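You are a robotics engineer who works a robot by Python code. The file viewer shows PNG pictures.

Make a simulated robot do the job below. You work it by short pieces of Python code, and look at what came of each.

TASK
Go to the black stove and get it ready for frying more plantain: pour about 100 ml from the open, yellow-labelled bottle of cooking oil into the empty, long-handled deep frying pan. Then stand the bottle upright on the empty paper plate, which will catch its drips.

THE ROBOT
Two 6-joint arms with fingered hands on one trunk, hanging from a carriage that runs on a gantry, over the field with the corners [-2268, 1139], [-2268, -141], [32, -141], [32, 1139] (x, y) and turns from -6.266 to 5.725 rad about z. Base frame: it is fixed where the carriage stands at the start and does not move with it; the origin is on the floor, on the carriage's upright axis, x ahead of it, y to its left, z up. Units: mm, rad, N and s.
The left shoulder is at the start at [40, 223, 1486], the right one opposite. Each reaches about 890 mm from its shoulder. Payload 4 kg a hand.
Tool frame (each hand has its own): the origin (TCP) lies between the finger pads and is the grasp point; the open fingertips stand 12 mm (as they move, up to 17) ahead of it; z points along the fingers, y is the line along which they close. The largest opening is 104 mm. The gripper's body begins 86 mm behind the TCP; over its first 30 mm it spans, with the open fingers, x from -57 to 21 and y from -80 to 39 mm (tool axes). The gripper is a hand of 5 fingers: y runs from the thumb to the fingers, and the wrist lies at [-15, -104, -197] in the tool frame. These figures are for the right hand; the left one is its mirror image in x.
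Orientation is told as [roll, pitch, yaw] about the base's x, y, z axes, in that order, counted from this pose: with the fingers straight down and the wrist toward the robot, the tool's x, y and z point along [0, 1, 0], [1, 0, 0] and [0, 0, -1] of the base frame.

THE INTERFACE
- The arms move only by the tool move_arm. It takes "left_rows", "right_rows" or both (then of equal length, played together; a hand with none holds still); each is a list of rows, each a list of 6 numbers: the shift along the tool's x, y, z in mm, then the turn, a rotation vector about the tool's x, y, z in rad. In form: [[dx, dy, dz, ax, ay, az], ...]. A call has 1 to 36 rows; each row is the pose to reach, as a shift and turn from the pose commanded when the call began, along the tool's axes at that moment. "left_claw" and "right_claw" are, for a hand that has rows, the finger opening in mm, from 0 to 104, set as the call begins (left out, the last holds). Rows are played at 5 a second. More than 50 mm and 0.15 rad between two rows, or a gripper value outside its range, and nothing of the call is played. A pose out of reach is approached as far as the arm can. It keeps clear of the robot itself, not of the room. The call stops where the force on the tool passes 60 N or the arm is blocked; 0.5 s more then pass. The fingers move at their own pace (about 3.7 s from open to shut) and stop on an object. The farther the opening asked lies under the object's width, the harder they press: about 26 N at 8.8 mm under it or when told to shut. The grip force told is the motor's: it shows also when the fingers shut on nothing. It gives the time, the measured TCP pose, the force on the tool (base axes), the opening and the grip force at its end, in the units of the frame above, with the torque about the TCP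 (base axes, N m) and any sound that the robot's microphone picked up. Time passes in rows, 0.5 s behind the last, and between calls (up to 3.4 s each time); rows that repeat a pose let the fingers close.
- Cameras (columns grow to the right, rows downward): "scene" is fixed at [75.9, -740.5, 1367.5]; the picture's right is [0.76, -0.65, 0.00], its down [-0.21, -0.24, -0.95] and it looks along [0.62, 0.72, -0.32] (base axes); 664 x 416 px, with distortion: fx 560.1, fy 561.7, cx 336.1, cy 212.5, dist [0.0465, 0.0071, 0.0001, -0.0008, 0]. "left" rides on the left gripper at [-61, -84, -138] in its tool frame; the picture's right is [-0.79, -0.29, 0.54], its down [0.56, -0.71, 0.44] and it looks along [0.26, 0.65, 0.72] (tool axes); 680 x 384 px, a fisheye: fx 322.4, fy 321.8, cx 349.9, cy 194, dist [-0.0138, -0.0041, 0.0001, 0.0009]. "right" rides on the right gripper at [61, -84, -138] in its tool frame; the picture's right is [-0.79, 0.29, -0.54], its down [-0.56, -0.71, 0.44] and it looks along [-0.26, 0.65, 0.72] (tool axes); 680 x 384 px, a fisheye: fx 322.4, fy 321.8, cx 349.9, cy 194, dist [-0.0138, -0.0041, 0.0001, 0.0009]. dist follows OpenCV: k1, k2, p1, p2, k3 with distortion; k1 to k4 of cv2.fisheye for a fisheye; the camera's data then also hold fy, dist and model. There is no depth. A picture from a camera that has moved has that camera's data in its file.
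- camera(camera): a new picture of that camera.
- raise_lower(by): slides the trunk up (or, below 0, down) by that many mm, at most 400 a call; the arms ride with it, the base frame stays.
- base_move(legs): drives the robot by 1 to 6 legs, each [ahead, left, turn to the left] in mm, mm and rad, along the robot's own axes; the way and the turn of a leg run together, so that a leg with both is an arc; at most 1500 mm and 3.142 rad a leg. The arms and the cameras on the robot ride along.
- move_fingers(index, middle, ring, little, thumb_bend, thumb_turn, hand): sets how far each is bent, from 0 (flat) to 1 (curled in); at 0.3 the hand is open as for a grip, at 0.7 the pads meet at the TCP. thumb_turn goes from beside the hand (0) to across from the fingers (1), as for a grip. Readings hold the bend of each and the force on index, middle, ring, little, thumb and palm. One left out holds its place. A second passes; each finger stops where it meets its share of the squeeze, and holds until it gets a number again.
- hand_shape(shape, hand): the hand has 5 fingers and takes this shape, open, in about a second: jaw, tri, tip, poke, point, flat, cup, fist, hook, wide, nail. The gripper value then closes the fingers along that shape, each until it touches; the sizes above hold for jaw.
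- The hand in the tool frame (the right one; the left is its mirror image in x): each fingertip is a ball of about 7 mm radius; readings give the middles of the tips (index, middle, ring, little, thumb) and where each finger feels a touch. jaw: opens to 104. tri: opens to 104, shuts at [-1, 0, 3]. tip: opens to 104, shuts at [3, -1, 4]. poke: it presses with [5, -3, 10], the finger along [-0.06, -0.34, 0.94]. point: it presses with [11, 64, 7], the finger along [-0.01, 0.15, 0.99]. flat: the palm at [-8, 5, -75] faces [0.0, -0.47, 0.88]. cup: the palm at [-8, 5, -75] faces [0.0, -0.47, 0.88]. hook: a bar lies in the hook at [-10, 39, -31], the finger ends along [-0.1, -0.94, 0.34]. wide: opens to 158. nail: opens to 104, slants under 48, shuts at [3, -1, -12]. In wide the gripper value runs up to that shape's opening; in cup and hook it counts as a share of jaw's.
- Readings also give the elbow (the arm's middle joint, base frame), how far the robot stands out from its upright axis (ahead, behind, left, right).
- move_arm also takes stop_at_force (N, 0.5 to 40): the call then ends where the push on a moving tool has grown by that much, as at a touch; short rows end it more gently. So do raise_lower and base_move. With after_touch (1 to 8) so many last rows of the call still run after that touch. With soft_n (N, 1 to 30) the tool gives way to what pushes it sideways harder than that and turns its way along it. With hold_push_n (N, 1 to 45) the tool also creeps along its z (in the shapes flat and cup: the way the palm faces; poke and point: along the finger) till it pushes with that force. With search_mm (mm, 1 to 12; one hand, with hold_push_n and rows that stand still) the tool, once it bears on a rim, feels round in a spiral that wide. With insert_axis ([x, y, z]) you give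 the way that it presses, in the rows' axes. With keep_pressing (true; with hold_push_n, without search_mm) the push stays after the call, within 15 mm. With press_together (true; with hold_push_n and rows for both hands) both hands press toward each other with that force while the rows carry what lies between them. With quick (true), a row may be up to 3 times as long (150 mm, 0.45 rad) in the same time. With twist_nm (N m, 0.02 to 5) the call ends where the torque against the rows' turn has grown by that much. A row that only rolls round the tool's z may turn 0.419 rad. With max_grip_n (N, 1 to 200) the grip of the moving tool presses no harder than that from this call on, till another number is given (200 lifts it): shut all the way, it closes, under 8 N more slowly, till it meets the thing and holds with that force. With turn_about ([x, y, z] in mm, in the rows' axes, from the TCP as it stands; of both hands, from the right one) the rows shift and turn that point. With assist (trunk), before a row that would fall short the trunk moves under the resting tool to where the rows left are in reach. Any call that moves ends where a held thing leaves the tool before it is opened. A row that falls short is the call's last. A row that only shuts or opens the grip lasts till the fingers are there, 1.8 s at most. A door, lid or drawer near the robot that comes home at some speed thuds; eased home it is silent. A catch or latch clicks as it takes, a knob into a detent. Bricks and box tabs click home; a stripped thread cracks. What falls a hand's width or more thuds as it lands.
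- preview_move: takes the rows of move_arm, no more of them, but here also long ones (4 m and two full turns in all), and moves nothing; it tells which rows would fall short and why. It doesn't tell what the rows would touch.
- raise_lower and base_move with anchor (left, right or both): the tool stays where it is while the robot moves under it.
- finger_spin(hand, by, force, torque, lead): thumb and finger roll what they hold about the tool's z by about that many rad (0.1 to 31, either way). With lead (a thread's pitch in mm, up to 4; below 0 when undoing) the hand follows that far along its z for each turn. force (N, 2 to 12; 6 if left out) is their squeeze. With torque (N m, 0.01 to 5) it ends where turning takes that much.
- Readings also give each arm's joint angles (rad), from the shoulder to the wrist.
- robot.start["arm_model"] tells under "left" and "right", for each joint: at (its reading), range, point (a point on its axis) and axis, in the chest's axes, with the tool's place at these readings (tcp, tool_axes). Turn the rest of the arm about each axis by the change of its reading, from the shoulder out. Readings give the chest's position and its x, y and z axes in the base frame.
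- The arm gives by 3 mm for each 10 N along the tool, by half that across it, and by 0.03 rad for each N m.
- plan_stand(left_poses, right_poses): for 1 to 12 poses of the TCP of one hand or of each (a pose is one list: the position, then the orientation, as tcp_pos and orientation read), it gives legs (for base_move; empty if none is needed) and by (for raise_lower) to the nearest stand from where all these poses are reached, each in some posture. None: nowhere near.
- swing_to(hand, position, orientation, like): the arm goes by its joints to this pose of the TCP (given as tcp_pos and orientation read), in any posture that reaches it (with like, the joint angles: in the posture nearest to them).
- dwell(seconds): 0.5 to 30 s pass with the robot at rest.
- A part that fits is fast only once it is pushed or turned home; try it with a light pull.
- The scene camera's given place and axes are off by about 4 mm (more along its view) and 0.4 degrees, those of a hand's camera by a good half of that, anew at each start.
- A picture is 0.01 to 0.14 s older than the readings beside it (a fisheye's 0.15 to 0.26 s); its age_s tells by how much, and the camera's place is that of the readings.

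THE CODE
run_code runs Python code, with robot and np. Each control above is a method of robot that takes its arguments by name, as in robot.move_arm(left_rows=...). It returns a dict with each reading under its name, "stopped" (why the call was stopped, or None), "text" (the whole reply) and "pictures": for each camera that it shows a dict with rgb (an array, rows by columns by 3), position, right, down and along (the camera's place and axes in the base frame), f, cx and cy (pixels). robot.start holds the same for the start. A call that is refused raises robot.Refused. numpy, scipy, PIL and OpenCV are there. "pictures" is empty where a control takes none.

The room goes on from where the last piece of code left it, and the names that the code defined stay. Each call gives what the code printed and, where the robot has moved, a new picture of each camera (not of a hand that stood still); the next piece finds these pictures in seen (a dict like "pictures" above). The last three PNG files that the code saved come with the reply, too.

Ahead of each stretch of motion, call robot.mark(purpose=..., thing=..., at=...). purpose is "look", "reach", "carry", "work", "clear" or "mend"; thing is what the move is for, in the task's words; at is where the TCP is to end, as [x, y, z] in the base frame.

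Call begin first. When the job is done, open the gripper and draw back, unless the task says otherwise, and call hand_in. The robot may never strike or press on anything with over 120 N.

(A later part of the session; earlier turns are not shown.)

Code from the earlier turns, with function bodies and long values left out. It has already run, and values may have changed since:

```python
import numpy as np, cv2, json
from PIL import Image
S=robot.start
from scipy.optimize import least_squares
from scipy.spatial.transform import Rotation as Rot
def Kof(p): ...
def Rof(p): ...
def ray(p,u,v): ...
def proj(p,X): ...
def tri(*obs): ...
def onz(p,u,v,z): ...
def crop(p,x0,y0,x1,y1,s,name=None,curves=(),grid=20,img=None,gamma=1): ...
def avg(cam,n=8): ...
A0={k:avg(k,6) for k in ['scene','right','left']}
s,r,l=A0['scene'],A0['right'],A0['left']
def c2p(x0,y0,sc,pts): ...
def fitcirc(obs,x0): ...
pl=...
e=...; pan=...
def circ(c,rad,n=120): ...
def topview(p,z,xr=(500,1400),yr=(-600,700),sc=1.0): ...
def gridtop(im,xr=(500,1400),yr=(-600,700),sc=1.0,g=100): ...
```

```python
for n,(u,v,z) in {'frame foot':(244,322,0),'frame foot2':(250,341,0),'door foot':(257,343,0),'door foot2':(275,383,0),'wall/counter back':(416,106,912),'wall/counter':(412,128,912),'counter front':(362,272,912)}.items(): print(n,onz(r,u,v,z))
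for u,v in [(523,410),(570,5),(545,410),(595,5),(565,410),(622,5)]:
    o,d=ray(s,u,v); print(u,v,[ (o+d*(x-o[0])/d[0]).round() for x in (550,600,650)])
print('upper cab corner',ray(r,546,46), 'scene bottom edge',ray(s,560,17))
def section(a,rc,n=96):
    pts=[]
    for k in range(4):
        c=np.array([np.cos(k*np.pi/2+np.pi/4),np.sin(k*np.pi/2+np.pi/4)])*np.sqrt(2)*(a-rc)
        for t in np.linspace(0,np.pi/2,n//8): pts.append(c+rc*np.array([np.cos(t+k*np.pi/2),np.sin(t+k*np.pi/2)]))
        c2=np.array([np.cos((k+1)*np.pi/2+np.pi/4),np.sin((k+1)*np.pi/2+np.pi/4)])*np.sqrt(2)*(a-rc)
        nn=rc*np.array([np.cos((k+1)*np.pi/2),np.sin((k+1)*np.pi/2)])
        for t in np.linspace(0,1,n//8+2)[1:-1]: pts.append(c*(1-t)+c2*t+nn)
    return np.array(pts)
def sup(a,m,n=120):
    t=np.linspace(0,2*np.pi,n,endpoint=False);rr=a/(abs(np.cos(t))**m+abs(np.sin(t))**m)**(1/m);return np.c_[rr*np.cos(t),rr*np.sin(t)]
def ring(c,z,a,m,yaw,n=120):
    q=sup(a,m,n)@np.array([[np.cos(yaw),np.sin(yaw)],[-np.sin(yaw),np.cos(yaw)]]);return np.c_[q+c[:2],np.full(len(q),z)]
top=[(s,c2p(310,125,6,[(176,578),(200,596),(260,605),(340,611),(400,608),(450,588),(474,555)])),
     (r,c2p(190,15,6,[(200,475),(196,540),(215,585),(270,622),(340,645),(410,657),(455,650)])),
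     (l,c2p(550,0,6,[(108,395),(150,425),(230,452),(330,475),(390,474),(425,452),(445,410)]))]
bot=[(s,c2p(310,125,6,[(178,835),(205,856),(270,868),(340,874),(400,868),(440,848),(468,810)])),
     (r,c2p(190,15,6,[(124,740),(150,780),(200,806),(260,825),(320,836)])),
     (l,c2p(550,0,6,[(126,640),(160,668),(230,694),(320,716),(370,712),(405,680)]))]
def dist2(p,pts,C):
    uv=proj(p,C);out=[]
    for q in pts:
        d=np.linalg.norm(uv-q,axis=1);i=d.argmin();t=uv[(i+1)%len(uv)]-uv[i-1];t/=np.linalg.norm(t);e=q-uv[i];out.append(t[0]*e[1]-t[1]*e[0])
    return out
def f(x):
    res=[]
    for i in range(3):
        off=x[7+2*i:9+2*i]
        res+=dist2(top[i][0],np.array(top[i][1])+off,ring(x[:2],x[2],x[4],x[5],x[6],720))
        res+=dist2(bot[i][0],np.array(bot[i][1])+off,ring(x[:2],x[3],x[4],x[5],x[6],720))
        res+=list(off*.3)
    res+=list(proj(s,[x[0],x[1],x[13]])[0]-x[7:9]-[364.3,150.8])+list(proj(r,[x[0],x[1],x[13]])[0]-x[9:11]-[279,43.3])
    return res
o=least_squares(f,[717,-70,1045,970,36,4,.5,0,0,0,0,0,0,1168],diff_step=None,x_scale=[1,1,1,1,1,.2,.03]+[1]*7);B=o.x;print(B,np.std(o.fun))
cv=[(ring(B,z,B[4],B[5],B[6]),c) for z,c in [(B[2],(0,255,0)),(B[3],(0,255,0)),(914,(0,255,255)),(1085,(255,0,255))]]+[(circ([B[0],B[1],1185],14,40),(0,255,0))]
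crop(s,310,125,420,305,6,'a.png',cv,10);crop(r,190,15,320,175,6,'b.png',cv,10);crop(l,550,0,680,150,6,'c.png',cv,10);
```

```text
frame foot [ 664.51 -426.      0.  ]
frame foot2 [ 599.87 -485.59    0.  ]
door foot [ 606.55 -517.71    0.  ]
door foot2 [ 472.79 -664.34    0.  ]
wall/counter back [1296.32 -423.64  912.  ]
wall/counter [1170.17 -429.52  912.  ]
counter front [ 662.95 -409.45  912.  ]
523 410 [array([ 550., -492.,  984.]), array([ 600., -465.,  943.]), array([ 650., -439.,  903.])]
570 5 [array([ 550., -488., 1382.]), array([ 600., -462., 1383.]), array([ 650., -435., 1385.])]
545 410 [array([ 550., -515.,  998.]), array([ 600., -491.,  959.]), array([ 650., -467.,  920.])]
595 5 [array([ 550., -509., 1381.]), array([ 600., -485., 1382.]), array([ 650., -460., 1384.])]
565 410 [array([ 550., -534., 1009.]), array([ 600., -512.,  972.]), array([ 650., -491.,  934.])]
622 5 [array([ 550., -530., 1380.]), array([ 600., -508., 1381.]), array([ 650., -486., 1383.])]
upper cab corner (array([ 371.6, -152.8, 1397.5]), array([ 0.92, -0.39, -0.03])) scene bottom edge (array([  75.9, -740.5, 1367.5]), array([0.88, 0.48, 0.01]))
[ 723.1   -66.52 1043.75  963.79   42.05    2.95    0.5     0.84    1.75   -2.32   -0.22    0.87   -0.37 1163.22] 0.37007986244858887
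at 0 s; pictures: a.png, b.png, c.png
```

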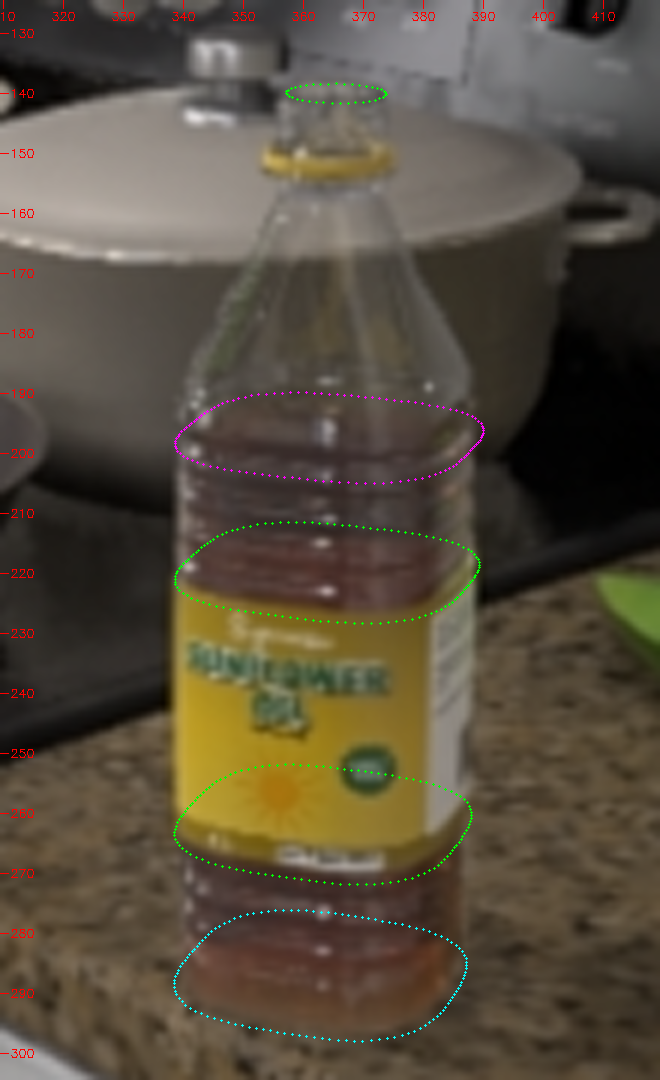

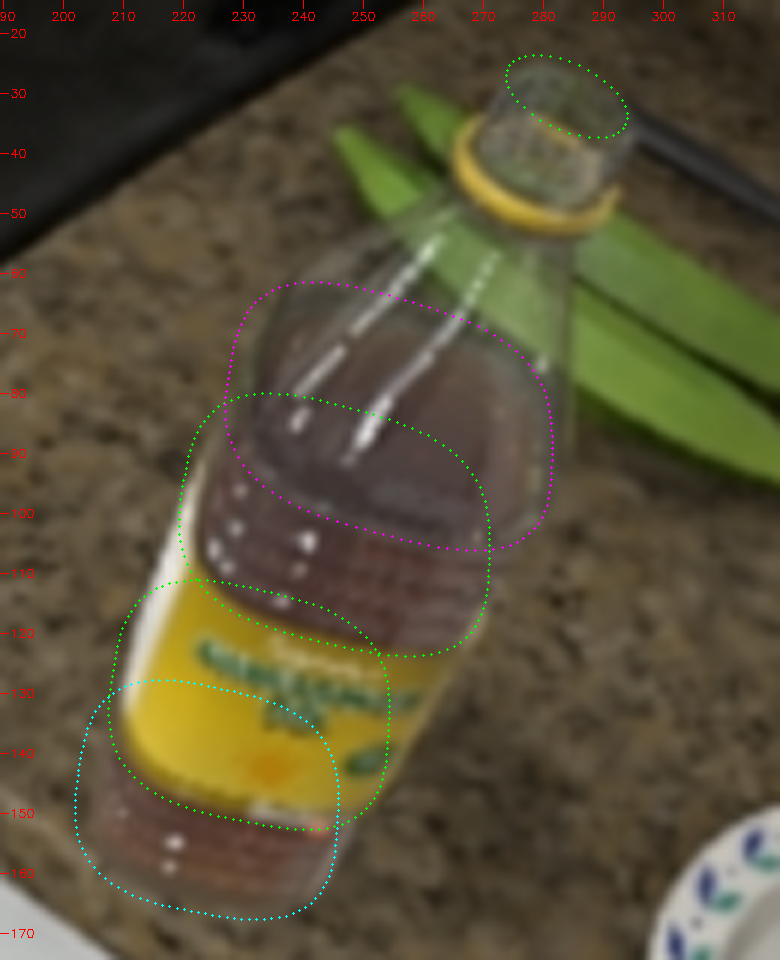

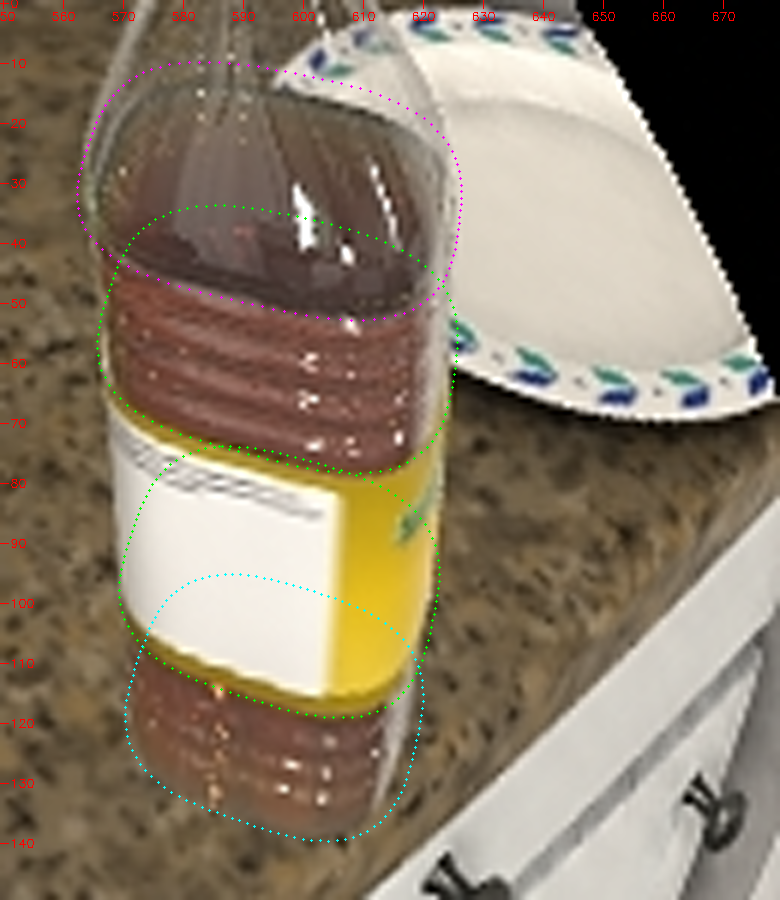

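```python
sil=[(s,c2p(310,125,6,[(173,620),(173,700),(174,800),(476,600),(473,700),(469,790)])),
     (r,c2p(190,15,6,[(180,505),(147,590),(123,680),(483,625),(435,705),(385,785)])),
     (l,c2p(550,0,6,[(104,390),(111,500),(119,600),(448,400),(441,500),(431,600)]))]
def sild(p,pts,C):
    out=[]
    for u,v in pts:
        o,d=ray(p,u,v);n=np.array([-d[1],d[0]]);n/=np.linalg.norm(n);w=(C[:,:2]-o[:2])@n
        out.append(w.min() if w.mean()>0 else -w.max())
    return out
def f(x):
    res=[]
    for i in range(3):
        off=x[7+2*i:9+2*i]
        C=ring(x[:2],x[2],x[4],x[5],x[6],720)
        res+=dist2(top[i][0],np.array(top[i][1])+off,C)
        res+=dist2(bot[i][0],np.array(bot[i][1])+off,ring(x[:2],x[3],x[4],x[5],x[6],720))
        res+=sild(sil[i][0],np.array(sil[i][1])+off,C)
        res+=list(off*.4)
    res+=list(proj(s,[x[0],x[1],x[13]])[0]-x[7:9]-[364.3,150.8])+list(proj(r,[x[0],x[1],x[13]])[0]-x[9:11]-[279,43.3])
    return res
o=least_squares(f,[717,-70,1045,970,36,4,.5,0,0,0,0,0,0,1168],x_scale=[1,1,1,1,1,.2,.03]+[1]*7);B=o.x;print(B,np.std(o.fun),np.degrees(B[6]))
cv=[(ring(B,z,B[4],B[5],B[6]),c) for z,c in [(B[2],(0,255,0)),(B[3],(0,255,0)),(914,(0,255,255))]]+[(ring(B,1083,B[4]-3,B[5],B[6]),(255,0,255)),(circ([B[0],B[1],1183],14,40),(0,255,0))]
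crop(s,310,125,420,305,6,'a.png',cv,10);crop(r,190,15,320,175,6,'b.png',cv,10);crop(l,550,0,680,150,6,'c.png',cv,10);
```

```text
[ 723.08  -67.34 1043.06  963.03   41.2     3.06    0.48    0.71    1.96   -1.31    0.24    0.91   -0.81 1163.24] 0.4881923361428255 27.471281840045965
at 0 s; pictures: a.png, b.png, c.png
```

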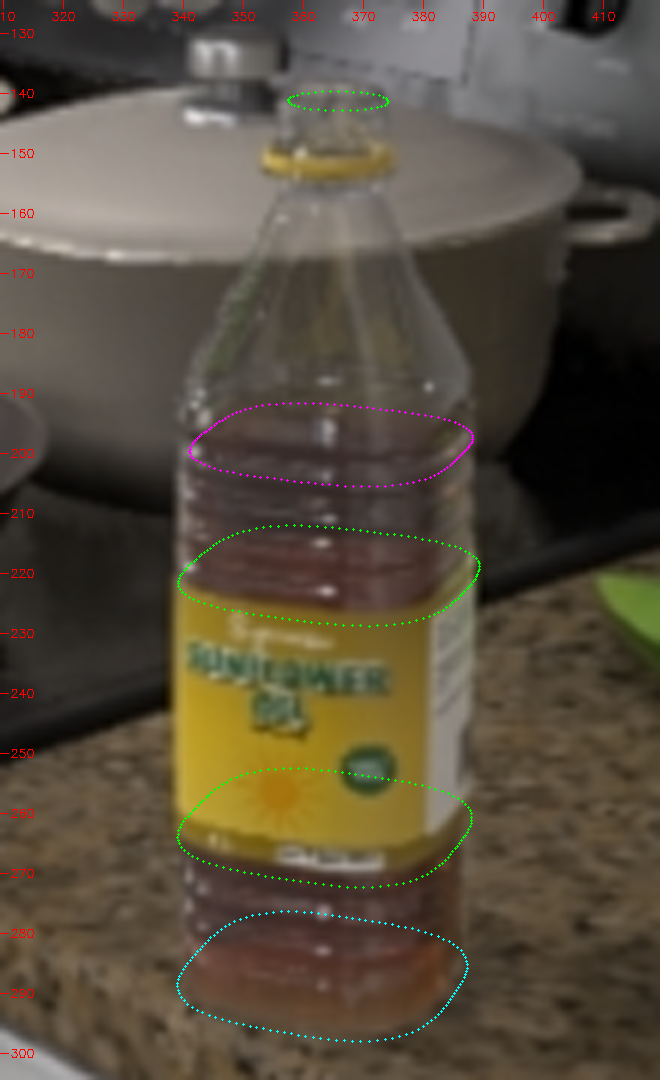

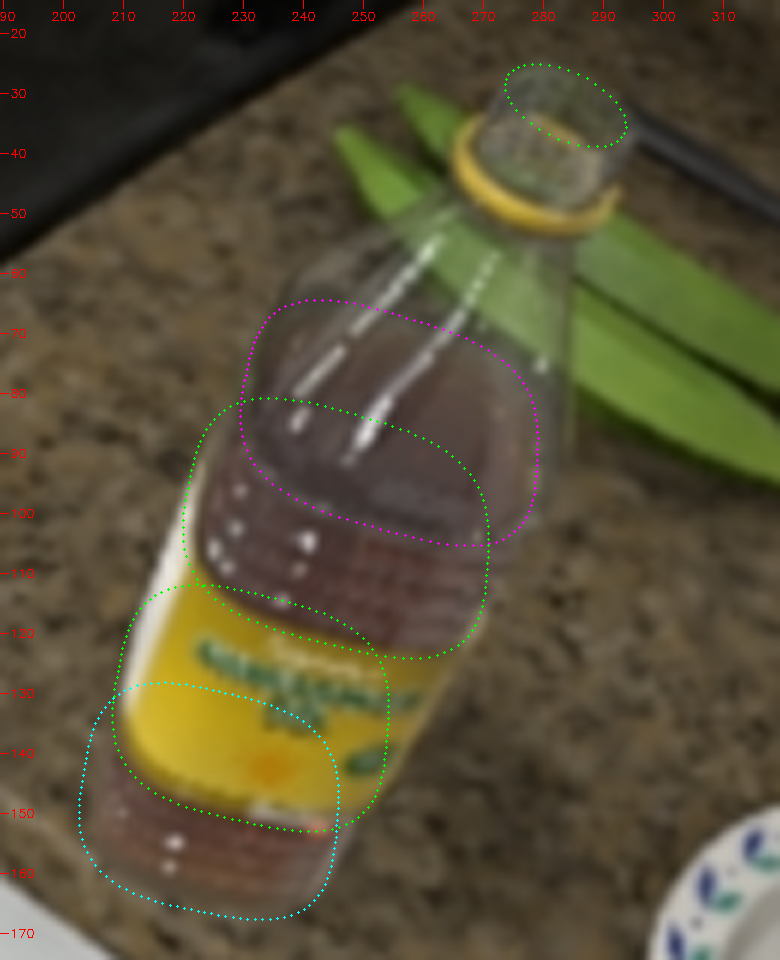

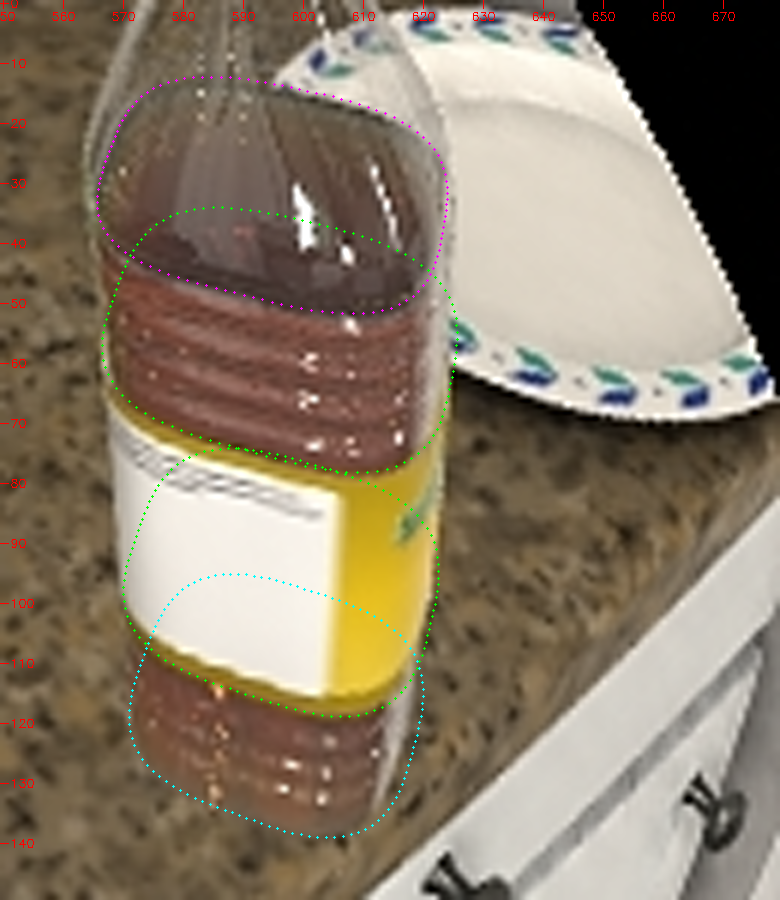

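```python
AM=S['arm_model']
def fk(side,q,chest=(0,0,1486.3),head=0.):
    m=AM[side];R=np.eye(3);t=np.zeros(3);pts=[]
    for i in range(7):
        a=np.array(m['axis'][i]);p=np.array(m['point'][i]);pts.append(R@p+t)
        if np.linalg.norm(a)<.1: continue
        Ri=Rot.from_rotvec(a/np.linalg.norm(a)*(q[i]-m['at'][i])).as_matrix()
        t=t+R@(p-Ri@p);R=R@Ri
    H=Rot.from_rotvec([0,0,head]).as_matrix();c=np.array(chest)
    return H@(R@np.array(m['tcp'])+t)+c,H@R@np.array(m['tool_axes']).T,np.array(pts)@H.T+c
IDX=[0,1,3,4,5,6]
def ik(side,p,R,q0,chest=(0,0,1486.3),head=0.):
    rg=np.array(AM[side]['range'])[IDX]
    def full(x): q=np.zeros(7);q[IDX]=x;return q
    def f(x):
        a,b,_=fk(side,full(x),chest,head);return np.r_[a-p,300*Rot.from_matrix(b@R.T).as_rotvec()]
    o=least_squares(f,np.clip(np.array(q0)[IDX],rg[:,0]+1e-4,rg[:,1]-1e-4),bounds=(rg[:,0],rg[:,1]),max_nfev=60)
    return full(o.x),float(np.linalg.norm(o.fun))
R00=np.array([[0,1,0],[1,0,0],[0,0,-1.]]).T
def o2R(o): return Rot.from_euler('xyz',o).as_matrix()@R00
def R2o(R): return Rot.from_matrix(R@R00.T).as_euler('xyz')
def Rz(a): return Rot.from_rotvec([0,0,a]).as_matrix()
def side(yaw):
    z=np.array([np.cos(yaw),np.sin(yaw),0]);x=np.array([0,0,1.]);return np.c_[x,np.cross(z,x),z]
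rad=np.radians
print(fk('right',S['right_joint angles']))
rng=np.random.default_rng(0)
def allik(sd,p,R,chest=(0,0,1486.3),n=14):
    out=[];rg=np.array(AM[sd]['range'])
    for i in range(n):
        q0=rng.uniform(rg[:,0],rg[:,1]);q0[:4]=[.5,.1,0,1.3]
        q,e=ik(sd,p,R,q0,chest)
        if e<.5 and not any(np.abs(q-a).max()<.05 for a in out): out.append(q)
    return out
G=np.array([730,-64,1020.]);RG=side(rad(28))
def tilt(R,dirang,th):
    d=np.array([np.cos(dirang),np.sin(dirang),0]);return Rot.from_rotvec(np.cross([0,0,1],d)*th).as_matrix()@R
for ch in [(0,0,1486),(0,0,1386),(0,150,1486),(0,150,1386),(0,300,1386)]:
    print('chest',ch)
    Rp=tilt(side(rad(28)),rad(100),rad(78));Pp=np.array([773,325,1030])-Rp@np.array([163,-13,-10])
    for n,(p,R) in {'pre':(G-RG[:,2]*110,RG),'grasp':(G,RG),'pour':(Pp,Rp),'place':(np.array([790,-300,1022]),side(rad(15)))}.items():
        for q in allik('right',p,R,ch,8): print('  ',n,q,'elbow',fk('right',q,ch)[2][3].round())
```

```text
(array([ 455.91, -212.62, 1259.64]), array([[-0.,  1.,  0.],
       [ 1.,  0., -0.],
       [-0.,  0., -1.]]), array([[  40.  , -152.3 , 1486.3 ],
       [  40.  , -223.  , 1486.3 ],
       [  80.38, -262.77, 1400.02],
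       [ 202.14, -355.69, 1211.69],
       [ 272.3 , -340.06, 1285.81],
       [ 351.06, -227.75, 1456.76],
       [ 384.24, -227.74, 1412.82]]))
chest (0, 0, 1486)
   pre [ 0.2  -0.29  0.    1.04  0.51  0.43  0.8 ] elbow [ 136. -124. 1169.]
   pre [ 0.23 -0.09  0.    0.83 -2.8  -0.55 -1.95] elbow [ 146. -193. 1159.]
chest (0, 0, 1386)
   pre [ 0.07 -0.2   0.    1.61  2.    0.18 -0.63] elbow [  94. -156. 1051.]
   pre [ 0.11 -0.14  0.    1.27 -2.48 -0.28 -2.35] elbow [ 106. -176. 1050.]
   grasp [ 0.43 -0.32  0.    1.1   1.21  0.3   0.07] elbow [ 204. -114. 1102.]
   grasp [ 0.48 -0.19  0.    0.72 -2.58 -0.46 -2.25] elbow [ 224. -159. 1101.]
   place [0.67 0.01 0.   0.77 1.26 0.4  0.34] elbow [ 278. -227. 1136.]
chest (0, 150, 1486)
   pre [ 0.18 -0.02  0.    1.1   0.51  0.33  1.06] elbow [ 131.  -66. 1153.]
chest (0, 150, 1386)
   pre [ 0.07  0.21  0.    1.61  2.36  0.2  -0.59] elbow [  94. -146. 1053.]
   pre [ 0.1   0.21  0.    1.3  -2.39 -0.2  -2.1 ] elbow [ 103. -146. 1054.]
   grasp [ 0.37  0.03  0.    1.25  1.95  0.16 -0.36] elbow [ 193.  -82. 1077.]
   grasp [ 0.41  0.09  0.    0.91 -2.66 -0.26 -1.96] elbow [ 206. -103. 1084.]
chest (0, 300, 1386)
   pre [ 0.14  0.55  0.    1.2  -2.8  -0.19 -1.37] elbow [ 110. -103. 1099.]
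   pre [ 0.1   0.51  0.    1.47  2.17  0.11 -0.09] elbow [ 101.  -91. 1090.]
   grasp [ 0.42  0.29  0.    1.14  1.85  0.04 -0.02] elbow [ 201.  -21. 1096.]
at 0 s; pictures: none, as the robot has not moved
```

```python
import itertools,time
def rod(a,t):
    K=np.array([[0,-a[2],a[1]],[a[2],0,-a[0]],[-a[1],a[0],0]]);return np.eye(3)+np.sin(t)*K+(1-np.cos(t))*K@K
MM={k:dict(a=[np.array(AM[k]['axis'][i])/np.linalg.norm(AM[k]['axis'][i]) for i in IDX],p=[np.array(AM[k]['point'][i]) for i in IDX],at=np.array(AM[k]['at'])[IDX],rg=np.array(AM[k]['range'])[IDX],tcp=np.array(AM[k]['tcp']),R=np.array(AM[k]['tool_axes']).T) for k in AM}
def fk6(sd,x):
    m=MM[sd];R=np.eye(3);t=np.zeros(3);P=[];A=[]
    for i in range(6):
        P.append(R@m['p'][i]+t);A.append(R@m['a'][i]);Ri=rod(m['a'][i],x[i]-m['at'][i]);t=t+R@(m['p'][i]-Ri@m['p'][i]);R=R@Ri
    return R@m['tcp']+t,R@m['R'],np.array(P),np.array(A)
def logR(R):
    v=np.array([R[2,1]-R[1,2],R[0,2]-R[2,0],R[1,0]-R[0,1]])/2;sn=np.linalg.norm(v);return v*(np.arctan2(sn,(np.trace(R)-1)/2)/sn if sn>1e-9 else 1)
def ik6(sd,p,R,x,st,it=25,lim=False):
    H=rod([0,0,1],st[3]);p=H.T@(p-np.array(st[:3]));R=H.T@R;x=np.array(x,float)
    for k in range(it):
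        a,b,P,A=fk6(sd,x);e=np.r_[p-a,300*logR(R@b.T)]
        J=np.r_[np.cross(A,a-P).T,300*A.T]
        if np.linalg.norm(e)<.3: break
        d=np.linalg.solve(J.T@J+4*np.eye(6),J.T@e);x+=d*min(1,.4/np.abs(d).max())
        if lim: x=np.clip(x,MM[sd]['rg'][:,0],MM[sd]['rg'][:,1])
    return x,np.linalg.norm(e),np.linalg.svd(J,compute_uv=False)[-1]
def marg(sd,x): rg=MM[sd]['rg'];return min((x-rg[:,0]).min(),(rg[:,1]-x).min())
def interp(a,b,n):
    v=Rot.from_matrix(a[1].T@b[1]).as_rotvec()
    return [(a[0]+(b[0]-a[0])*t,a[1]@Rot.from_rotvec(v*t).as_matrix()) for t in np.linspace(0,1,n+1)[1:]]
def track(sd,path,x,st):
    mg=9;sv=1e9;xs=[]
    for p,R in path:
        x,e,s_=ik6(sd,p,R,x,st)
        if e>1: return -9,0,xs
        mg=min(mg,marg(sd,x));sv=min(sv,s_);xs.append(x)
    return mg,sv,xs
BOT=np.array([721.,-68,912.]);BY=rad(28)
def grasp_in_bottle(phi,h=110,dep=10): return np.array([dep,0,h]),rod([0,1,0],phi)@side(0)
def tool_of(pb,Rb,g): return pb+Rb@g[0],Rb@g[1]
def pourpose(lip,dirang,rel,th):
    Rb=tilt(Rz(dirang-rel),dirang,th);return np.array(lip)-Rb@np.array([13*np.cos(rel),13*np.sin(rel),271]),Rb
def jobpath(phi,dirang,rel,pyaw):
    g=grasp_in_bottle(phi);Rb=Rz(BY)
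    K=[(BOT,Rb),(BOT-Rb[:,0]*90,Rb),(BOT,Rb),(BOT+[0,0,70],Rb),pourpose([765,290,1160],dirang,rel,rad(45)),pourpose([765,315,1070],dirang,rel,rad(80)),pourpose([765,290,1160],dirang,rel,rad(45)),(BOT+[0,0,70],Rb),(np.array([785,-308,950.]),Rz(pyaw)),(np.array([785,-308,914.]),Rz(pyaw))]
    K=[tool_of(*k,g) for k in K];path=[K[0]]
    for a,b in zip(K,K[1:]): path+=interp(a,b,3)
    return path
t0=time.time();res=[]
for k in range(500):
    st=(rng.uniform(0,25),rng.uniform(-50,200),rng.uniform(1230,1486),rng.uniform(0,.5));phi=rad(rng.uniform(0,30));da=rad(rng.uniform(45,110));rel=rad(rng.choice([0,45,45,60]))
    path=jobpath(phi,da,rel,rad(20))
    for seed in ([.4,0,1.1,1.2,.4,0],[.4,0,.9,-2.5,-.4,-2.2],[.4,0,1.2,-.8,-.5,2.],[.4,0,1.2,.5,-.5,1.],[.4,0,1.2,-2,.5,-2.6]):
        x,e,_=ik6('right',*path[0],seed,st)
        if e>1 or marg('right',x)<0: continue
        mg,sv,xs=track('right',path,x,st)
        if mg>0: res.append((mg,sv,st,np.degrees([phi,da,rel]),xs[0],xs[15],xs[-1]))
    if time.time()-t0>50: break
print(k,len(res))
res.sort(key=lambda a:-min(a[0]*150,a[1]))
for a in res[:25]: print(round(a[0],2),round(a[1]),np.array(a[2]),a[3],a[4],a[5],a[6])
print('near branch')
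for a in [a for a in res if a[4][3]+a[4][5]<-2][:10]: print(round(a[0],2),round(a[1]),np.array(a[2]),a[3],a[4],a[5],a[6])
```

```text
499 175
0.33 60 [   5.43   54.92 1436.53    0.44] [10.58 95.73 45.  ] [ 0.06  0.32  1.57  2.22  0.63 -0.42] [ 0.52 -0.07  1.19  2.05  0.57 -2.07] [ 0.12  0.71  1.2   2.29  0.49 -0.03]
0.31 53 [  22.83  166.26 1320.47    0.36] [ 26.45 109.93  45.  ] [ 0.05  0.4   1.78 -0.42 -0.89  2.16] [ 0.55 -0.09  1.18 -1.   -0.5   0.76] [ 0.04  0.89  1.3  -0.18 -0.54  2.48]
0.31 53 [  22.83  166.26 1320.47    0.36] [ 26.45 109.93  45.  ] [ 0.05  0.4   1.78 -0.42 -0.89  2.16] [ 0.55 -0.09  1.18 -1.   -0.5   0.76] [ 0.04  0.89  1.3  -0.18 -0.54  2.48]
0.3 68 [  16.52    9.69 1375.8     0.46] [ 1.5  91.29 45.  ] [ 0.05  0.24  1.71  2.08  0.68 -0.34] [ 0.49 -0.11  1.4   2.23  0.64 -2.21] [0.01 0.74 1.45 2.25 0.68 0.07]
0.36 39 [  18.06   78.36 1421.14    0.49] [ 0.12 94.67 60.  ] [-0.05  0.37  1.61  1.94  0.66  0.01] [ 0.35 -0.01  1.35  1.55  0.43 -1.44] [-0.01  0.75  1.2   1.92  0.59  0.5 ]
0.26 42 [   4.56  143.89 1333.32    0.31] [ 19.25 101.4    0.  ] [ 0.14  0.24  1.59 -0.63 -0.65  2.26] [ 1.03 -0.14  0.76 -0.35 -1.2   0.19] [ 0.24  0.68  1.1  -0.49 -0.36  2.58]
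0.26 42 [   4.56  143.89 1333.32    0.31] [ 19.25 101.4    0.  ] [ 0.14  0.24  1.59 -0.63 -0.65  2.26] [ 1.03 -0.14  0.76 -0.35 -1.2   0.19] [ 0.24  0.68  1.1  -0.49 -0.36  2.58]
0.26 40 [  10.36  120.72 1461.2     0.47] [11.48 82.46 60.  ] [-0.04  0.48  1.54  2.23  0.63 -0.23] [ 0.4  -0.14  1.15  1.29  0.85 -1.39] [0.08 0.78 1.02 2.06 0.4  0.31]
0.26 45 [  19.4    30.38 1473.71    0.49] [ 18.08 104.01  45.  ] [ 0.03  0.31  1.57  2.3   0.72 -0.53] [ 0.59 -0.06  0.99  1.84  0.53 -1.9 ] [ 0.02  0.74  1.24  2.45  0.57 -0.18]
0.25 76 [  19.28  151.1  1342.33    0.37] [28.65 97.29  0.  ] [ 0.07  0.33  1.72 -0.46 -0.88  2.11] [ 0.9  -0.15  0.94 -0.57 -1.3   0.22] [ 0.09  0.82  1.27 -0.19 -0.56  2.39]
0.25 76 [  19.28  151.1  1342.33    0.37] [28.65 97.29  0.  ] [ 0.07  0.33  1.72 -0.46 -0.88  2.11] [ 0.9  -0.15  0.94 -0.57 -1.3   0.22] [ 0.09  0.82  1.27 -0.19 -0.56  2.39]
0.25 60 [   1.37  150.04 1381.84    0.35] [29.93 98.09 45.  ] [ 0.14  0.28  1.54 -0.52 -0.76  2.13] [ 0.6  -0.14  0.85 -1.62 -0.69  1.39] [ 0.26  0.69  1.04 -0.26 -0.45  2.27]
0.25 60 [   1.37  150.04 1381.84    0.35] [29.93 98.09 45.  ] [ 0.14  0.28  1.54 -0.52 -0.76  2.13] [ 0.6  -0.14  0.85 -1.62 -0.69  1.39] [ 0.26  0.69  1.04 -0.26 -0.45  2.27]
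0.31 36 [   2.42  136.36 1412.89    0.38] [ 7.34 93.62 60.  ] [ 0.04  0.46  1.58  2.3   0.56 -0.33] [ 0.41 -0.06  1.29  1.55  0.45 -1.55] [0.21 0.75 1.04 2.08 0.33 0.2 ]
0.24 47 [  21.87  161.8  1434.09    0.46] [12.54 74.19 45.  ] [-0.14  0.64  1.66  2.4   0.68 -0.24] [ 0.28 -0.1   1.57  1.87  0.98 -2.01] [-0.01  0.9   1.08  2.23  0.39  0.26]
0.23 46 [  16.17  158.13 1316.01    0.29] [ 24.5  108.92  45.  ] [ 0.16  0.25  1.71 -0.46 -0.82  2.04] [ 0.62 -0.16  1.07 -1.07 -0.45  0.8 ] [ 0.24  0.72  1.24 -0.18 -0.52  2.26]
0.23 46 [  16.17  158.13 1316.01    0.29] [ 24.5  108.92  45.  ] [ 0.16  0.25  1.71 -0.46 -0.81  2.04] [ 0.62 -0.16  1.07 -1.07 -0.45  0.8 ] [ 0.24  0.72  1.24 -0.18 -0.52  2.26]
0.22 44 [   3.08   36.32 1371.14    0.26] [ 4.12 99.01 45.  ] [ 0.21  0.1   1.56  2.19  0.49 -0.6 ] [ 0.67 -0.18  1.06  2.37  0.39 -2.39] [ 0.32  0.53  1.25  2.3   0.41 -0.27]
0.22 65 [  15.77   24.51 1387.9     0.41] [ 3.56 88.66 45.  ] [ 0.07  0.22  1.67  2.12  0.63 -0.4 ] [ 0.49 -0.18  1.36  2.07  0.65 -2.15] [ 0.09  0.69  1.38  2.26  0.59 -0.  ]
0.22 90 [  18.29   42.14 1297.28    0.48] [ 0.67 85.75 45.  ] [ 0.    0.47  1.94  2.38  0.86 -0.46] [ 0.46 -0.08  1.69  2.35  0.87 -2.39] [-0.13  1.03  1.63  2.52  0.82  0.12]
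0.21 51 [   9.56  144.76 1320.64    0.3 ] [ 23.82 105.46  45.  ] [ 0.17  0.22  1.67 -0.51 -0.79  2.06] [ 0.63 -0.18  1.02 -1.22 -0.49  0.96] [ 0.25  0.69  1.22 -0.24 -0.51  2.29]
0.21 51 [   9.56  144.76 1320.64    0.3 ] [ 23.82 105.46  45.  ] [ 0.17  0.22  1.67 -0.51 -0.79  2.06] [ 0.63 -0.18  1.02 -1.22 -0.49  0.96] [ 0.25  0.69  1.22 -0.24 -0.51  2.29]
0.2 31 [   7.01  191.47 1364.38    0.29] [23.64 89.24 45.  ] [ 0.13  0.31  1.53 -0.52 -0.62  2.21] [ 0.51 -0.19  1.05 -1.51 -0.71  1.28] [ 0.34  0.67  0.91 -0.35 -0.25  2.36]
0.2 31 [   7.01  191.47 1364.38    0.29] [23.64 89.24 45.  ] [ 0.13  0.31  1.53 -0.52 -0.62  2.2 ] [ 0.51 -0.19  1.05 -1.51 -0.71  1.28] [ 0.34  0.67  0.91 -0.35 -0.25  2.36]
0.2 36 [   8.98  -47.58 1407.67    0.43] [ 12.6  102.47  45.  ] [ 0.17  0.08  1.59  2.18  0.7  -0.66] [ 0.8  -0.2   0.79  1.79  0.54 -1.88] [ 0.14  0.6   1.42  2.47  0.68 -0.39]
near branch
at 0 s; pictures: none, as the robot has not moved
```

```python
HS=np.array([[11,58,3,9],[-10,59,4,9],[-31,59,0,9],[-55,55,-18,9],[0,-60,2,10],[0,-57,-30,13],[0,-50,-60,17],[0,-50,-100,25],[11,55,-40,13],[-31,55,-42,13],[-50,48,-55,13],[8,25,-80,18],[-45,20,-85,18],[-15,-15,-110,42],[-15,-55,-140,40],[61,-84,-138,32],[-15,-104,-197,52]],float)
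def segd(P,a,b):
    a=np.array(a,float);b=np.array(b,float);t=np.clip((P-a)@(b-a)/((b-a)@(b-a)),0,1);return np.linalg.norm(P-a-t[:,None]*(b-a),axis=1)
def spheres(x,st):
    p,R,P,A=fk6('right',x);H=rod([0,0,1],st[3]);c=np.array(st[:3])
    C=np.r_[HS[:,:3]@R.T+p,[P[2]],[P[3]],[P[3]+A[3]*90],[P[3]+A[3]*180]];return C@H.T+c,np.r_[HS[:,3],80,60,45,50]
def clear(C,rr,bottle=True):
    C2=C*[1,1,0]
    d={'wall':np.minimum(segd(C2,[664,-415,0],[1300,-420,0]),segd(C2,[655,-420,0],[400,-720,0]))-rr,
       'handle':segd(C,[705,225,985],[609,73,1000])-rr-11,
       'rim':np.hypot(np.hypot(C[:,0]-773,C[:,1]-336)-131,C[:,2]-979)-rr,
       'counter':np.hypot(np.maximum(650-C[:,0],0),np.maximum(C[:,2]-915,0))-rr}
    if bottle: d['bottle']=np.minimum(segd(C,[721,-68,930],[721,-68,1100])-46,segd(C,[721,-68,930],[721,-68,1175])-18)-rr
    return {k:int(v.min()) for k,v in d.items()}
x0=np.array(S['right_joint angles'])[IDX];st0=(0,0,1486.3,0)
def swingrep(xa,xb,st,verbose=False):
    T=np.linspace(0,1,31);ps=np.array([fk6('right',xa+(xb-xa)*t)[0] for t in T]);cl=[clear(*spheres(xa+(xb-xa)*t,st)) for t in T]
    if verbose: print((ps@rod([0,0,1],st[3]).T+st[:3])[::3].round())
    return int(segd(ps,ps[0],ps[-1]).max()),int(ps[:,2].min()-min(ps[0,2],ps[-1,2])),{k:min(c[k] for c in cl) for k in cl[0]}
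st1=(5,50,1385,.42)
for st,tg in [(st0,[520,-250,1200]),(st0,[520,-300,1150]),(st0,[500,-380,1130]),(st0,[560,-280,1300]),(st1,[633,-116,1020]),(st1,[570,-150,1040]),((5,50,1486,.42),[590,-140,1130])]:
    for seed in ([.1,.2,1.7,2.1,.7,-.4],[.1,.2,1.7,-.5,-.7,2.1]):
        x,e,sv=ik6('right',np.array(tg,float),side(BY-.42+st[3]),seed,st)
        print(st,tg,x,round(e,1),round(sv),swingrep(x0,x,st))
def rows_to(cur,poses):
    return [list(cur[1].T@(p-cur[0]))+list(Rot.from_matrix(cur[1].T@R).as_rotvec()) for p,R in poses]
cur=(np.array(S['right_tcp_pos']),o2R(S['right_orientation']))
print(robot.preview_move(right_rows=rows_to(cur,[(np.array([520,-300,1150.]),side(BY-.42))]))['text'])
pp=jobpath(0,rad(95),rad(45),rad(20))
print(robot.plan_stand(right_poses=[list(p)+list(R2o(R)) for p,R in pp[::3]])['text'])
```

```text
(0, 0, 1486.3, 0) [520, -250, 1200] [-0.22 -0.15  2.17  2.02  0.6  -0.7 ] 0.2 70 (368, 0, {'wall': 132, 'handle': 321, 'rim': 487, 'counter': 262, 'bottle': 201})
(0, 0, 1486.3, 0) [520, -250, 1200] [-0.19 -0.21  1.77 -1.76 -0.54  3.13] 0.0 67 (180, 0, {'wall': 158, 'handle': 290, 'rim': 435, 'counter': 262, 'bottle': 158})
(0, 0, 1486.3, 0) [520, -300, 1150] [-0.22  0.04  2.04  1.96  0.64 -0.43] 0.0 71 (344, 0, {'wall': 101, 'handle': 331, 'rim': 487, 'counter': 221, 'bottle': 214})
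(0, 0, 1486.3, 0) [520, -300, 1150] [-0.19 -0.01  1.63 -1.77 -0.59  3.37] 0.1 72 (158, 0, {'wall': 123, 'handle': 283, 'rim': 432, 'counter': 221, 'bottle': 127})
(0, 0, 1486.3, 0) [500, -380, 1130] [-0.27  0.32  2.    2.04  0.72 -0.2 ] 0.0 80 (332, 0, {'wall': 70, 'handle': 332, 'rim': 491, 'counter': 220, 'bottle': 229})
(0, 0, 1486.3, 0) [500, -380, 1130] [-0.24  0.24  1.59 -1.66 -0.62  3.53] 0.0 71 (137, 0, {'wall': 89, 'handle': 284, 'rim': 438, 'counter': 220, 'bottle': 131})
(0, 0, 1486.3, 0) [560, -280, 1300] [ 0.01  0.06  2.27  2.38  0.91 -0.97] 0.0 94 (410, 0, {'wall': 91, 'handle': 338, 'rim': 497, 'counter': 337, 'bottle': 227})
(0, 0, 1486.3, 0) [560, -280, 1300] [ 0.03 -0.25  1.92 -1.25 -0.6   2.46] 0.0 60 (247, 0, {'wall': 110, 'handle': 331, 'rim': 471, 'counter': 337, 'bottle': 192})
(5, 50, 1385, 0.42) [633, -116, 1020] [-0.26  0.39  1.93  2.05  0.72 -0.12] 0.0 80 (324, 0, {'wall': 171, 'handle': 115, 'rim': 262, 'counter': 41, 'bottle': 27})
(5, 50, 1385, 0.42) [633, -116, 1020] [-0.23  0.31  1.53 -1.66 -0.62  3.62] 0.0 70 (134, 0, {'wall': 221, 'handle': 37, 'rim': 170, 'counter': 41, 'bottle': -20})
(5, 50, 1385, 0.42) [570, -150, 1040] [-0.48  0.52  2.14  2.05  0.85 -0.03] 0.0 87 (340, 0, {'wall': 167, 'handle': 140, 'rim': 263, 'counter': 90, 'bottle': 91})
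(5, 50, 1385, 0.42) [570, -150, 1040] [-0.45  0.39  1.74 -1.57 -0.7   3.61] 0.0 78 (113, 0, {'wall': 210, 'handle': 74, 'rim': 193, 'counter': 90, 'bottle': 35})
(5, 50, 1486, 0.42) [590, -140, 1130] [-0.41  0.47  2.07  2.04  0.8  -0.06] 0.2 85 (331, 0, {'wall': 166, 'handle': 189, 'rim': 335, 'counter': 158, 'bottle': 95})
(5, 50, 1486, 0.42) [590, -140, 1130] [-0.38  0.36  1.66 -1.61 -0.67  3.63] 0.0 76 (118, 0, {'wall': 210, 'handle': 118, 'rim': 265, 'counter': 158, 'bottle': 44})
right hand would fall short: row 1 (row 1: joint 4 at its end (1 is at the shoulder); short by 91.0 mm and 1.222 rad; another posture of the arm reaches the last pose; with assist the robot looks for a place from which the rows are in reach)
right fingertips at the last pose, as now bent (base frame): [[526.0, -358.0, 1161.0], [527.0, -359.0, 1140.0], [523.0, -359.0, 1119.0], [504.0, -356.0, 1095.0], [517.0, -241.0, 1150.0]]
legs: [[31.6, 0.0, 0.0], [0.0, 0.0, 0.524]]
by: -200.0
at 0 s; pictures: scene
```

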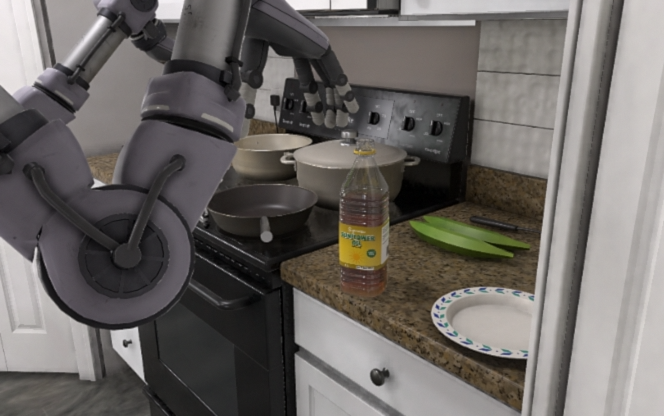

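```python
for st in [(0,0,1370,.45),(10,-30,1370,.45),(10,-30,1340,.45)]:
  for da,rel in [(95,45),(90,45),(100,45),(95,55)]:
    pp=jobpath(0,rad(da),rad(rel),rad(20))
    x,e,_=ik6('right',*pp[0],[.1,.2,1.7,2.1,.7,-.4],st);mg,sv,xs=track('right',pp,x,st)
    if mg<-1: print(st,da,rel,'fail',len(xs));continue
    cl=[clear(*spheres(x,st),False) for x in xs]
    print(st,da,rel,round(mg,2),round(sv),xs[15],xs[-1],{k:min(c[k] for c in cl) for k in cl[0]})
```

```text
(0, 0, 1370, 0.45) 95 45 0.34 58 [ 0.57 -0.06  1.27  2.35  0.54 -2.25] [0.1  0.68 1.39 2.2  0.64 0.07] {'wall': 32, 'handle': 32, 'rim': 29, 'counter': 43}
(0, 0, 1370, 0.45) 90 45 0.28 61 [ 0.54 -0.12  1.32  2.19  0.63 -2.16] [0.1  0.68 1.39 2.2  0.64 0.07] {'wall': 32, 'handle': 26, 'rim': 29, 'counter': 43}
(0, 0, 1370, 0.45) 100 45 0.26 51 [ 0.61  0.    1.19  2.53  0.44 -2.36] [0.1  0.68 1.39 2.2  0.64 0.07] {'wall': 32, 'handle': 25, 'rim': 29, 'counter': 43}
(0, 0, 1370, 0.45) 95 55 0.26 43 [ 0.55 -0.12  1.24  1.85  0.44 -1.83] [0.1  0.68 1.39 2.2  0.64 0.07] {'wall': 32, 'handle': 19, 'rim': 23, 'counter': 43}
(10, -30, 1370, 0.45) 95 45 0.27 54 [ 0.59 -0.13  1.23  2.24  0.55 -2.2 ] [0.09 0.63 1.46 2.2  0.68 0.  ] {'wall': 32, 'handle': 32, 'rim': 29, 'counter': 43}
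(10, -30, 1370, 0.45) 90 45 0.21 58 [ 0.57 -0.19  1.27  2.08  0.63 -2.1 ] [0.09 0.63 1.46 2.2  0.68 0.  ] {'wall': 32, 'handle': 26, 'rim': 29, 'counter': 43}
(10, -30, 1370, 0.45) 100 45 0.33 49 [ 0.63 -0.07  1.16  2.41  0.45 -2.3 ] [0.09 0.63 1.46 2.2  0.68 0.  ] {'wall': 32, 'handle': 25, 'rim': 29, 'counter': 43}
(10, -30, 1370, 0.45) 95 55 0.19 42 [ 0.58 -0.19  1.18  1.72  0.47 -1.76] [0.09 0.63 1.46 2.2  0.68 0.  ] {'wall': 32, 'handle': 19, 'rim': 23, 'counter': 43}
(10, -30, 1340, 0.45) 95 45 0.28 65 [ 0.6  -0.12  1.3   2.33  0.6  -2.3 ] [ 0.07  0.7   1.55  2.32  0.73 -0.08] {'wall': 32, 'handle': 32, 'rim': 29, 'counter': 43}
(10, -30, 1340, 0.45) 90 45 0.21 67 [ 0.58 -0.19  1.34  2.17  0.67 -2.21] [ 0.07  0.7   1.55  2.32  0.73 -0.08] {'wall': 32, 'handle': 26, 'rim': 29, 'counter': 43}
(10, -30, 1340, 0.45) 100 45 0.27 60 [ 0.63 -0.06  1.23  2.51  0.51 -2.41] [ 0.07  0.7   1.55  2.32  0.73 -0.08] {'wall': 32, 'handle': 25, 'rim': 29, 'counter': 43}
(10, -30, 1340, 0.45) 95 55 0.2 48 [ 0.57 -0.18  1.27  1.89  0.48 -1.94] [ 0.07  0.7   1.55  2.32  0.73 -0.08] {'wall': 32, 'handle': 19, 'rim': 23, 'counter': 43}
at 0 s; pictures: none, as the robot has not moved
```

```python
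def show(o,keys=('time_s','right_tcp_pos','right_orientation','right_wrist_force','right_torque','right_gripper_width','right_gripper_force','right_finger forces','right_joint angles','robot x, y, heading','chest position')):
    print('stopped:',o['stopped'],{k:o.get(k) for k in keys})
def pose(o): return np.array(o['right_tcp_pos'],float),o2R(o['right_orientation'])
tg=np.array([485,-305,1150.]);Rt=side(BY-.45)
x,e,sv=ik6('right',tg,Rt,[.1,.2,1.7,2.1,.7,-.4],st0);print(x,e,clear(*spheres(x,(0,0,1361,.45))))
robot.mark(purpose='reach',thing='yellow-labelled bottle of cooking oil',at=[730,-63,1020])
o=robot.swing_to(hand='right',position=list(tg),orientation=list(R2o(Rt)),like=list(np.insert(x,2,0)))
print(o['text'])
```

```text
[-0.31  0.02  2.12  1.91  0.66 -0.39] 0.0781737561546199 {'wall': 289, 'handle': 87, 'rim': 277, 'counter': 80, 'bottle': 73}
time_s: 6.1
left_tcp_pos: [582.8, 268.0, 1208.1]
left_orientation: [0.001, 0.001, 0.0]
left_wrist_force: [-0.6, -1.0, 0.6]
left_torque: [0.0, -0.01, 0.02]
left_gripper_width: 103.7
left_gripper_force: 0.1
left_shape: jaw
left_bend: [0.3, 0.3, 0.3, 0.3, 0.3, 0.98]
left_finger forces: [0.1, 0.0, 0.0, 0.0, 0.0, 0.0]
left_fingertips: [[-11.3, 57.9, 3.2], [9.8, 59.2, 4.2], [31.5, 58.7, 0.2], [55.0, 55.3, -18.3], [0.8, -59.1, 1.9]]
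left_joint angles: [0.534, -0.009, 0.0, 1.834, -0.009, -1.723, -0.002]
left_elbow: [243.9, 220.3, 1201.7]
right_tcp_pos: [485.1, -305.4, 1150.4]
right_orientation: [1.569, 0.0, -1.532]
right_wrist_force: [0.0, -0.2, 0.1]
right_torque: [-0.02, 0.02, 0.02]
right_gripper_width: 103.8
right_gripper_force: 0.1
right_shape: jaw
right_bend: [0.3, 0.3, 0.3, 0.3, 0.3, 0.98]
right_finger forces: [0.0, 0.1, 0.1, 0.0, 0.0, 0.1]
right_fingertips: [[11.2, 57.8, 2.8], [-10.1, 58.5, 3.9], [-31.0, 59.9, 0.3], [-54.5, 54.8, -17.2], [0.4, -59.5, 1.8]]
right_joint angles: [-0.312, 0.024, 0.0, 2.122, 1.916, 0.658, -0.398]
right_elbow: [-38.0, -231.7, 1149.0]
trunk travel left (down, up): [-659.0, 141.0]
robot x, y, heading: [-0.7, -2.4, 0.002]
stands out: [659.0, 96.0, 330.0, 382.0]
chest position: [-0.4, 0.4, 1486.3]
chest axes: [[1.0, 0.0, 0.0], [0.0, 1.0, -0.0001], [0.0, 0.0001, 1.0]]
at 6 s; pictures: scene, right
```

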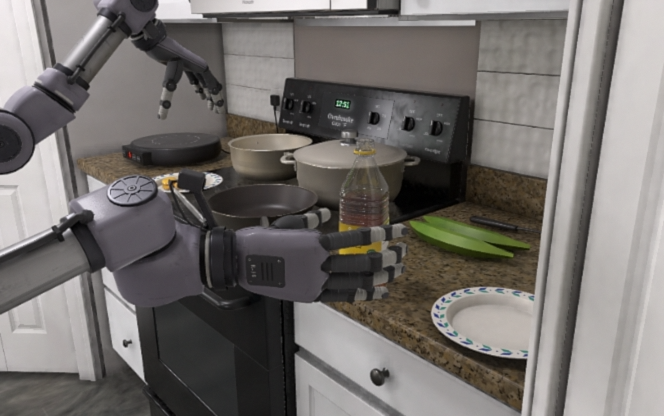

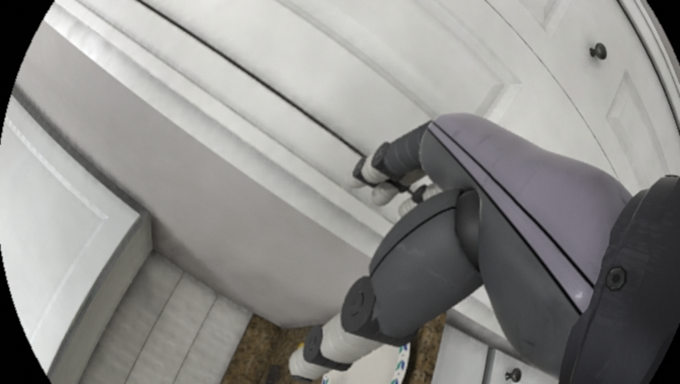

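```python
H=[('swing',o,dict(seen))]
A1={'scene':avg('scene',6),'right':avg('right',4)};o_sw=o
o=robot.base_move(legs=[[0,0,.45]]);show(o)
A2={k:avg(k,4) for k in ['scene','right','left']};o2=o
o=robot.raise_lower(by=-125);show(o)
A3={k:avg(k,6) for k in ['scene','right','left']};o3=o
```

```text
stopped: None {'time_s': 7.9, 'right_tcp_pos': [569.4, -59.9, 1149.7], 'right_orientation': [1.569, 0.0, -1.078], 'right_wrist_force': [0.2, -0.7, 0.0], 'right_torque': [-0.01, -0.01, 0.02], 'right_gripper_width': 103.8, 'right_gripper_force': 0.1, 'right_finger forces': [0.1, 0.1, 0.1, 0.0, 0.0, 0.1], 'right_joint angles': [-0.312, 0.023, 0.0, 2.121, 1.913, 0.658, -0.396], 'robot x, y, heading': [-3.8, 3.1, 0.453], 'chest position': [-0.3, 0.4, 1486.3]}
stopped: None {'time_s': 10.0, 'right_tcp_pos': [569.6, -58.3, 1025.0], 'right_orientation': [1.571, 0.0, -1.078], 'right_wrist_force': [0.1, 1.6, -0.8], 'right_torque': [0.04, -0.04, -0.02], 'right_gripper_width': 103.8, 'right_gripper_force': 0.1, 'right_finger forces': [0.0, 0.0, 0.1, 0.0, 0.0, 0.0], 'right_joint angles': [-0.312, 0.023, 0.0, 2.122, 1.915, 0.66, -0.398], 'robot x, y, heading': [-3.8, 3.1, 0.454], 'chest position': [0.6, -0.0, 1361.2]}
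at 10 s; pictures: scene, right, left
```

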